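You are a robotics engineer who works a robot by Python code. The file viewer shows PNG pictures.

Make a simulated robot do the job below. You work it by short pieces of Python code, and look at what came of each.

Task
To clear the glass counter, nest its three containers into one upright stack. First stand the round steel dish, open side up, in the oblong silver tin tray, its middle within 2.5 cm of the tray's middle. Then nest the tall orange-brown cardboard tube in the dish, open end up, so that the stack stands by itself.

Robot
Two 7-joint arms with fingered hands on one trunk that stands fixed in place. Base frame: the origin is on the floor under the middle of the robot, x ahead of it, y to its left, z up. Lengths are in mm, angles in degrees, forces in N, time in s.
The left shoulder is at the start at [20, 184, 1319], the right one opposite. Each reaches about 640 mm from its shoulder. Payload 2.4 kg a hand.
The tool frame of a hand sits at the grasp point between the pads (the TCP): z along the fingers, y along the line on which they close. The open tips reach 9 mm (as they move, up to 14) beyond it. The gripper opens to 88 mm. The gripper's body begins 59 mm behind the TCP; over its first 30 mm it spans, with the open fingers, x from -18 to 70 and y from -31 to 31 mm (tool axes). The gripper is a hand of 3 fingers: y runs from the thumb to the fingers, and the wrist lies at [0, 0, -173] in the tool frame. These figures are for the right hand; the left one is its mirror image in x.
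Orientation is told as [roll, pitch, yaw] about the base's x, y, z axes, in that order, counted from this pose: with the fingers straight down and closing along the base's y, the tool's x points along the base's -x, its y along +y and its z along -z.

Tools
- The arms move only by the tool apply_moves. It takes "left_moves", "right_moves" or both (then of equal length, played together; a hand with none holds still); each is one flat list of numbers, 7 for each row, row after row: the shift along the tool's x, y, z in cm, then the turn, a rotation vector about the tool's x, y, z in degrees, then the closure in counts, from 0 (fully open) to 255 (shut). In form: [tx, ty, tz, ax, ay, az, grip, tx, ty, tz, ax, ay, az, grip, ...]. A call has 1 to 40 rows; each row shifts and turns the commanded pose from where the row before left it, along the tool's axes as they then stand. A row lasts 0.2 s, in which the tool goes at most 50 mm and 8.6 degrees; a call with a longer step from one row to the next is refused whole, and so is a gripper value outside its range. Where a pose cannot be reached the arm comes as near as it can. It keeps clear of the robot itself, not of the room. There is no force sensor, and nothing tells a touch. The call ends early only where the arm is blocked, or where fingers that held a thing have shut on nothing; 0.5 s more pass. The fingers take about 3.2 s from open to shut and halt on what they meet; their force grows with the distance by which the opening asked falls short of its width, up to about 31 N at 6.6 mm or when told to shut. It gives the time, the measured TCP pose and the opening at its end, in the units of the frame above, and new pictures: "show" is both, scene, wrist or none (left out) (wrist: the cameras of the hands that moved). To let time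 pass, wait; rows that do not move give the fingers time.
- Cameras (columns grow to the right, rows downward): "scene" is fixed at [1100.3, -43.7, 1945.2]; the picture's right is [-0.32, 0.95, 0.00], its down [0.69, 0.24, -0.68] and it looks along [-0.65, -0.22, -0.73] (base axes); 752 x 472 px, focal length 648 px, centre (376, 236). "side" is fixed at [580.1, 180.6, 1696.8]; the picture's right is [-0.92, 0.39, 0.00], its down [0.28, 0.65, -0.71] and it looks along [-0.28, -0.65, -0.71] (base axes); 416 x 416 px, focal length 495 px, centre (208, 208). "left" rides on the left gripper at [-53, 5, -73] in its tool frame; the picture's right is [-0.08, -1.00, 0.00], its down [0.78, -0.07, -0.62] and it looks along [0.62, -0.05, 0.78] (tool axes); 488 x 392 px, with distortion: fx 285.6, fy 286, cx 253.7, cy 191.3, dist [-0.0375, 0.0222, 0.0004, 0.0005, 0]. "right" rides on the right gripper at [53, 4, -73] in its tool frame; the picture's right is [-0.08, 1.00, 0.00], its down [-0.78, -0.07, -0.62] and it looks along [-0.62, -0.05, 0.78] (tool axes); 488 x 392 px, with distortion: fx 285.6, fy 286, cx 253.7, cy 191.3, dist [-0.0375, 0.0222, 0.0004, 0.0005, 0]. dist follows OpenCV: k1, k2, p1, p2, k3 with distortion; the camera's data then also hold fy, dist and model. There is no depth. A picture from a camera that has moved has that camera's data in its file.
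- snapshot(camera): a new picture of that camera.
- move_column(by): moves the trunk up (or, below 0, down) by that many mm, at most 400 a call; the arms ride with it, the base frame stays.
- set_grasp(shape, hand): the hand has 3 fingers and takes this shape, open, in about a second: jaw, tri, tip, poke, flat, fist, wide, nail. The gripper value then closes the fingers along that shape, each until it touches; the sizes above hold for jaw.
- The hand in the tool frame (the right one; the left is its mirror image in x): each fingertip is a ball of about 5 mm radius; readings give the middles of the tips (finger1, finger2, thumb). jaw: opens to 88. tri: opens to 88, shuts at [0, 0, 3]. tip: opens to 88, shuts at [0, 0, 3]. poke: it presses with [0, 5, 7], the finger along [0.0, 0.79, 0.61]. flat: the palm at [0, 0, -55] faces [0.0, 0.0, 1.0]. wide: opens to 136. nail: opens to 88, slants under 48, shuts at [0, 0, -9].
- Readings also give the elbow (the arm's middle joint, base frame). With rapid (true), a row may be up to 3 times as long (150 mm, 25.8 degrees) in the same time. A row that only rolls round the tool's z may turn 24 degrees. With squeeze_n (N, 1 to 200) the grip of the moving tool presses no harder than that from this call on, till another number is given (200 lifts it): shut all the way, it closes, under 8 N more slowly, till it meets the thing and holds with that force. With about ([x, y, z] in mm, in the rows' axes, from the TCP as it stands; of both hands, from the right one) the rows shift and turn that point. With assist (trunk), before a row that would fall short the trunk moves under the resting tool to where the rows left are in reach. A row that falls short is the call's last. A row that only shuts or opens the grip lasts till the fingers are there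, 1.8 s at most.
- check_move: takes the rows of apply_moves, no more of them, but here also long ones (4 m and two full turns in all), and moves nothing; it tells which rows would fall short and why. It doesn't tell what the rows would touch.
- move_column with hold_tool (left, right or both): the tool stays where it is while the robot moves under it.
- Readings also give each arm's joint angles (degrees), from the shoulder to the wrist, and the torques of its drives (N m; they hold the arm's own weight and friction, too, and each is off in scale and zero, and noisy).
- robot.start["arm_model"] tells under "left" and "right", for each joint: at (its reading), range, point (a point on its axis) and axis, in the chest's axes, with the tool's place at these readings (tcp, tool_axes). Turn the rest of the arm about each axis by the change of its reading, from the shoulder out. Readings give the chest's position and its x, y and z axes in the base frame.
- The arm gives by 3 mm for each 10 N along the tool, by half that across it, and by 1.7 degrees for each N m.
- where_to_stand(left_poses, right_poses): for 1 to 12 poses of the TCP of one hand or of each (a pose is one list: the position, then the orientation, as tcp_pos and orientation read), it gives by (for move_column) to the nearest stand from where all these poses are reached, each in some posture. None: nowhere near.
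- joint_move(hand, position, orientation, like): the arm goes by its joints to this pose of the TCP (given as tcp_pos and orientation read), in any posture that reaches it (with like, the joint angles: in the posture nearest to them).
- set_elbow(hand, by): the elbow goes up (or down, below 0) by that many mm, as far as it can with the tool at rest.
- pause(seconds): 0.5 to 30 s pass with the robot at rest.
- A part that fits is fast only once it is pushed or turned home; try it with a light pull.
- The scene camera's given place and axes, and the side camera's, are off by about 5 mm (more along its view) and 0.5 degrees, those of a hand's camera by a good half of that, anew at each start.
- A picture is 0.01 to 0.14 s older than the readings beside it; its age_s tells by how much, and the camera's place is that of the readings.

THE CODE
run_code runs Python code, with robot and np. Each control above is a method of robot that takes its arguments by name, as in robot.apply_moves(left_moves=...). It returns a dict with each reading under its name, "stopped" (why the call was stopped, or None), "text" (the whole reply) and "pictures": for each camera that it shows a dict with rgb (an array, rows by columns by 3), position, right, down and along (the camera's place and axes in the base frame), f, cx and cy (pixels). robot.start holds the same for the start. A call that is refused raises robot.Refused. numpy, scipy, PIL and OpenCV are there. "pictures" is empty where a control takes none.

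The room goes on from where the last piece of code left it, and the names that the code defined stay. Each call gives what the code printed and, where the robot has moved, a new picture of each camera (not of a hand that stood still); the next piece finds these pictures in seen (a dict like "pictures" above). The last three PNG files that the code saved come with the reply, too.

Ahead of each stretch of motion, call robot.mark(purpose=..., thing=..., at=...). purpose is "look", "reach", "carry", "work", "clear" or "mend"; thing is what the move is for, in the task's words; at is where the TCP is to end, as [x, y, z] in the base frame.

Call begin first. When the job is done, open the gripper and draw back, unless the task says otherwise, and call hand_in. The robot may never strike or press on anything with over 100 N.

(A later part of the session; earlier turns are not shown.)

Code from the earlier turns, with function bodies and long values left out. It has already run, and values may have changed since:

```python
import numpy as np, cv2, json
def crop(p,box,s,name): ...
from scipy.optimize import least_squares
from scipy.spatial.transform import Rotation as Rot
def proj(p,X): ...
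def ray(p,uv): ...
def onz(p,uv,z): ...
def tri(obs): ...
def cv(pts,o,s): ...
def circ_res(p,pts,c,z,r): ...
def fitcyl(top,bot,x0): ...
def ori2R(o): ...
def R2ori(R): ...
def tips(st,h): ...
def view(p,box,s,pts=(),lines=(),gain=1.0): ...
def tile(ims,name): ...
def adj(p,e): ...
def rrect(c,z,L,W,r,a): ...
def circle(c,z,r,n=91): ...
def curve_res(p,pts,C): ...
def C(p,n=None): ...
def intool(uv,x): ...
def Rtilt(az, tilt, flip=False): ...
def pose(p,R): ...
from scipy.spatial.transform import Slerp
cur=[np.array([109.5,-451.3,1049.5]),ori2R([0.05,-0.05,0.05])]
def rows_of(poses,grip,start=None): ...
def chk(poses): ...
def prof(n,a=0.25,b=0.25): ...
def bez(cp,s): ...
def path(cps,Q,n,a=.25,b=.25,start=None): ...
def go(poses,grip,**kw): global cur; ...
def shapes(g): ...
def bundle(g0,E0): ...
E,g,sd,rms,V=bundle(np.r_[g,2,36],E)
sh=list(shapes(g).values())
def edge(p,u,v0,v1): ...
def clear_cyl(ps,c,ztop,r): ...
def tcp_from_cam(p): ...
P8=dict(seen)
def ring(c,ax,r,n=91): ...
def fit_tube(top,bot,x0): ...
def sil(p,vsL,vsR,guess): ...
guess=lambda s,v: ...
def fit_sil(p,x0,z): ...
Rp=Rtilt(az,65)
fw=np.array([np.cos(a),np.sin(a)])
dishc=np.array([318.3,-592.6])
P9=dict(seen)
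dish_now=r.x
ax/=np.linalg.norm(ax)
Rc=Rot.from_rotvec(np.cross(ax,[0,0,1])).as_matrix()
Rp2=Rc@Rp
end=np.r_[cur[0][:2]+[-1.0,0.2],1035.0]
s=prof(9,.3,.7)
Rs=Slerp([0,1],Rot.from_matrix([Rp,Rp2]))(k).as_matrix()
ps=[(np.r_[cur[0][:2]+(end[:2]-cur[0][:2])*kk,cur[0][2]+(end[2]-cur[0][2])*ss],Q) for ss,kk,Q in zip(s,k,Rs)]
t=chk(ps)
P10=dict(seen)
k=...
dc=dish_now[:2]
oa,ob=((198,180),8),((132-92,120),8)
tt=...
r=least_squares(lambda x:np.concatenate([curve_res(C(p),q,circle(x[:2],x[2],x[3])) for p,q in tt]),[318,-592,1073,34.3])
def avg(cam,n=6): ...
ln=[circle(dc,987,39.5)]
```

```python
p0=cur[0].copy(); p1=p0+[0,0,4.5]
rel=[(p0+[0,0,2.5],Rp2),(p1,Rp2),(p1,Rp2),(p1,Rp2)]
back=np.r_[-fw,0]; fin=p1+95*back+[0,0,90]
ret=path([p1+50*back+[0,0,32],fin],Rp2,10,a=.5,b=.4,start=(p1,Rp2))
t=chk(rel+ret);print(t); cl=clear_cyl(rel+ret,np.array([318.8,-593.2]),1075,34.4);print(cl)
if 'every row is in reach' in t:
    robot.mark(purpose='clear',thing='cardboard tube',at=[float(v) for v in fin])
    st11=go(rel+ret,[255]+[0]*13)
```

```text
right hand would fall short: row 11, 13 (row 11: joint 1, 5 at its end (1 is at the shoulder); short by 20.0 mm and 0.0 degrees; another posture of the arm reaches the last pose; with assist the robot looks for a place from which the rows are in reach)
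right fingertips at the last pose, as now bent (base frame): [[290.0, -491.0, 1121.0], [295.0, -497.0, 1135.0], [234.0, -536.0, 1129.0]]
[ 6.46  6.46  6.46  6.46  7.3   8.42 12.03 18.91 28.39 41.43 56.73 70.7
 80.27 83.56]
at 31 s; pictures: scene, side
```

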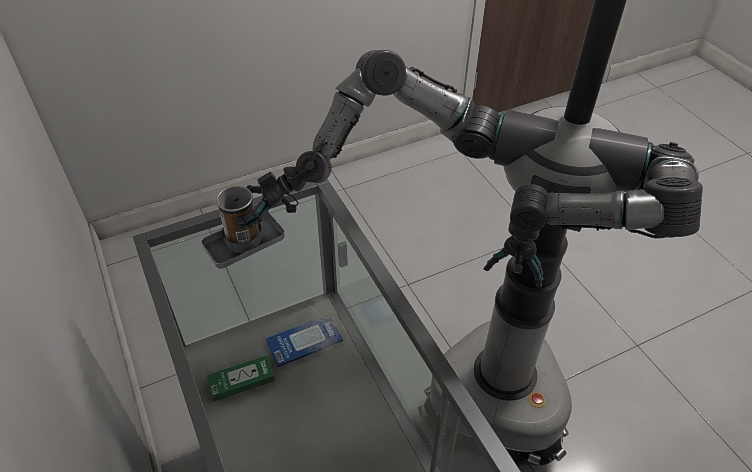

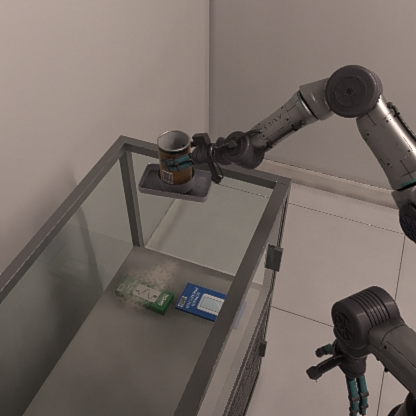

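```python
opts={}
for b,u,tl in [(0,125,64),(20,125,64),(20,125,75),(40,125,72),(35,120,64)]:
    fin=p1+b*back+[0,0,u]
    ret=path([p1+0.2*b*back+[0,0,60],fin],Rtilt(-54,tl),10,a=.5,b=.4,start=(p1,Rp2)); opts[b,u,tl]=(fin,ret)
    print(b,u,tl,chk(rel+ret).splitlines()[0],clear_cyl(ret,np.array([318.8,-593.2]),1075,34.4))
```

```text
0 125 64 every row is in reach [ 6.47  6.47  6.47  7.75 15.68 30.89 47.77 62.58 72.59 76.12]
20 125 64 every row is in reach [ 6.56  6.87  7.27  8.12 16.77 32.12 49.05 63.86 73.86 77.39]
20 125 75 every row is in reach [ 6.58  6.94  7.27  8.16 16.62 31.95 48.88 63.69 73.69 77.21]
40 125 72 right hand would fall short: row 13 (row 13: joint 1, 5 at its end (1 is at the shoulder); short by 12.0 mm and 1.0 degrees; another posture of the arm reaches the last pose; with assist the robot looks for a place from which the rows are in reach) [ 6.67  7.25  7.48  9.11 18.9  34.76 51.99 66.99 77.11 80.68]
35 120 64 every row is in reach [ 6.63  7.17  7.4   8.31 16.91 31.53 47.84 62.12 71.76 75.16]
at 31 s; pictures: scene, side
```

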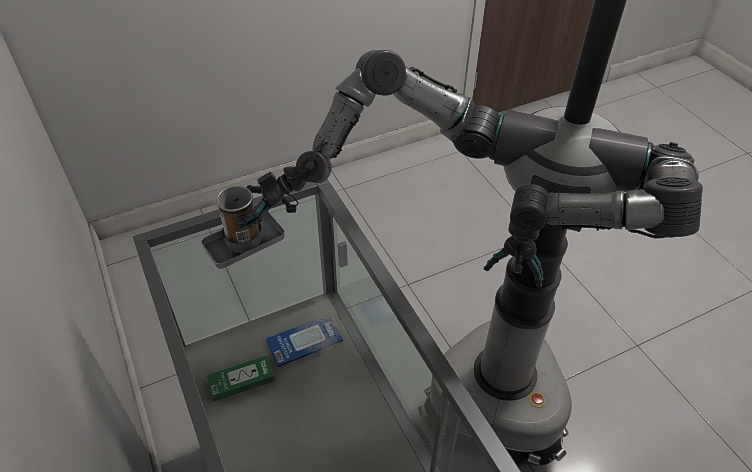

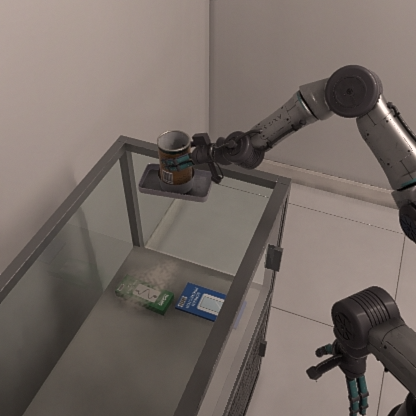

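```python
fin=p1+20*back+[0,0,140]
ret=path([p1+6*back+[0,0,60],fin],Rp2,10,a=.6,b=.4,start=(p1,Rp2))
t=chk(rel+ret);print(t)
if 'every row is in reach' in t:
    robot.mark(purpose='clear',thing='cardboard tube',at=[float(v) for v in fin])
    st11=go(rel+ret,[255]+[0]*13)
```

```text
every row is in reach
right fingertips at the last pose, as now bent (base frame): [[334.0, -552.0, 1171.0], [339.0, -558.0, 1185.0], [278.0, -597.0, 1179.0]]
stopped None
time_s: 33.7
right_tcp_pos: [306.8, -572.6, 1179.7]
right_orientation: [-0.2, -63.8, -53.9]
right_grip_width: 87.8
right_shape: jaw
right_fingertips: [[8.0, 49.6, 3.0], [-8.2, 48.6, 4.2], [-0.3, -50.1, 2.9]]
right_joint angles: [165.3, 17.5, -51.9, 93.1, -129.5, 0.5, 40.5]
right_joint torques: [2.79, -5.31, -0.12, -3.28, 0.03, -0.18, 0.04]
right_elbow: [89.2, -277.1, 1330.6]
right joints allow a turn about the tool's z of: [360.0, -240.0]
trunk travel left (down, up): [-332.0, 498.0]
chest position: [0.3, -0.2, 1118.7]
chest axes: [[1.0, 0.0, -0.0003], [0.0, 1.0, 0.0001], [0.0003, -0.0001, 1.0]]
cmd [ 305.85 -572.9  1179.5 ] [ -0.26 -63.77 -53.76]
at 34 s; pictures: scene, right, side
```

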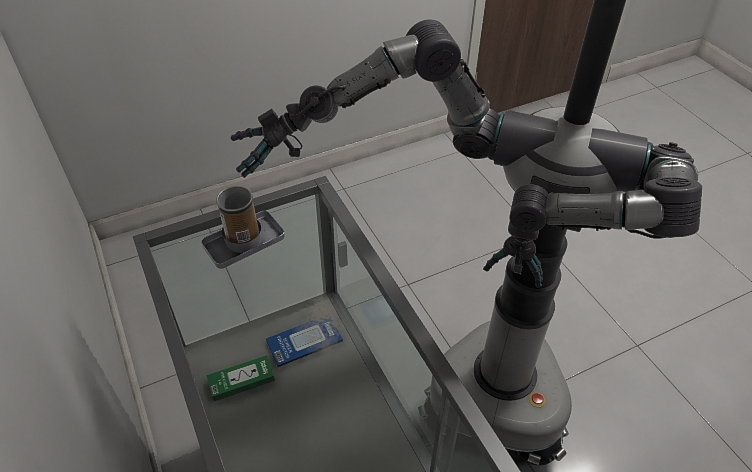

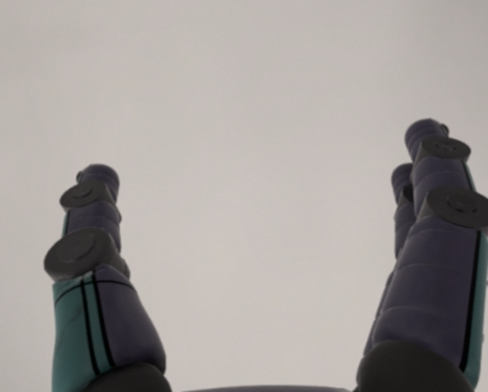

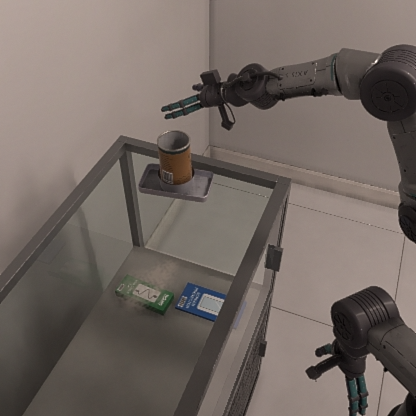

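```python
P11=dict(seen)
for k in P11: P11[k]['name']=k
ln=[circle(dc,1074,34.3),circle(dc,987,39.5),sh[4]]
tile([view(C(P11['scene']),(198,180,290,272),8,lines=ln,gain=1.6),view(C(P11['side']),(132,120,220,212),8,lines=ln,gain=1.6)],'a.png')
```

```text
at 34 s; pictures: a.png
```

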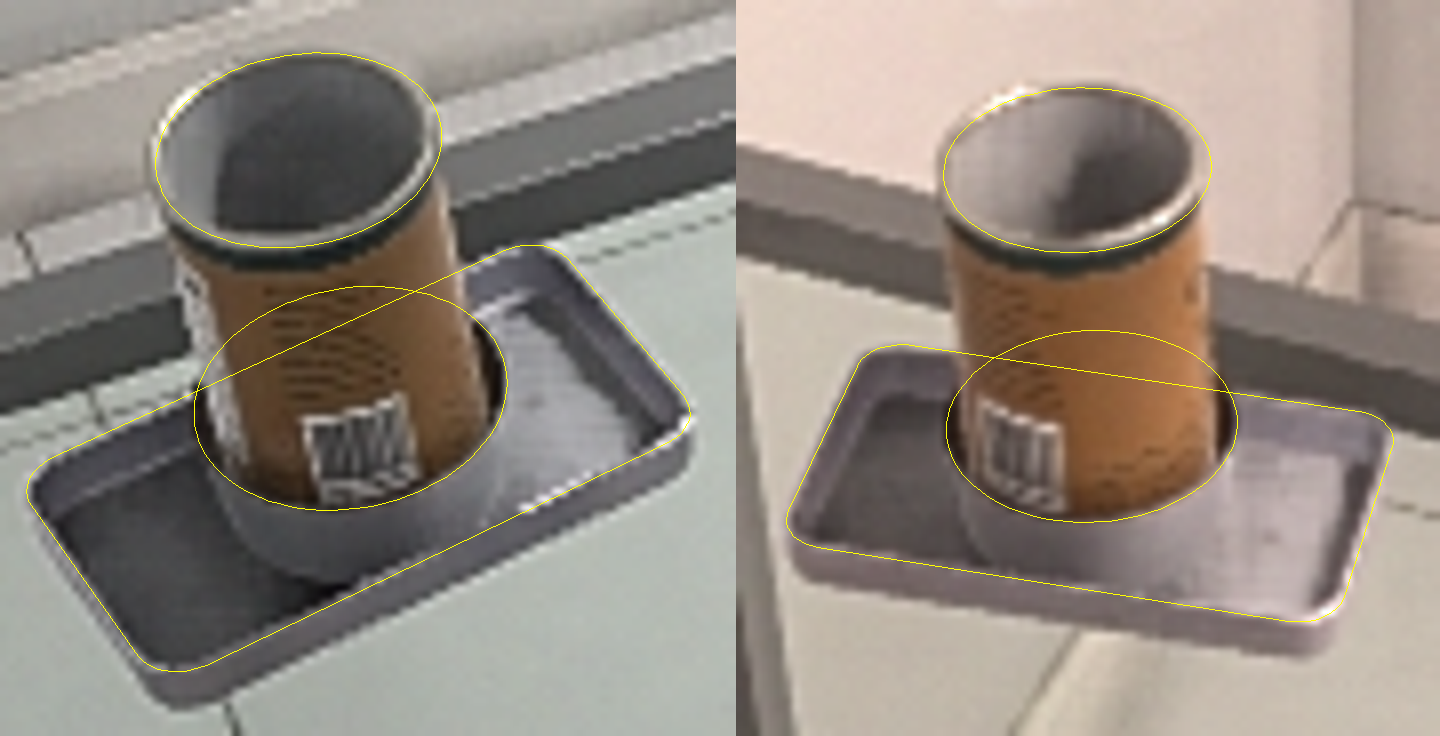

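Request:
hand_in()

```text
Handed in.
```

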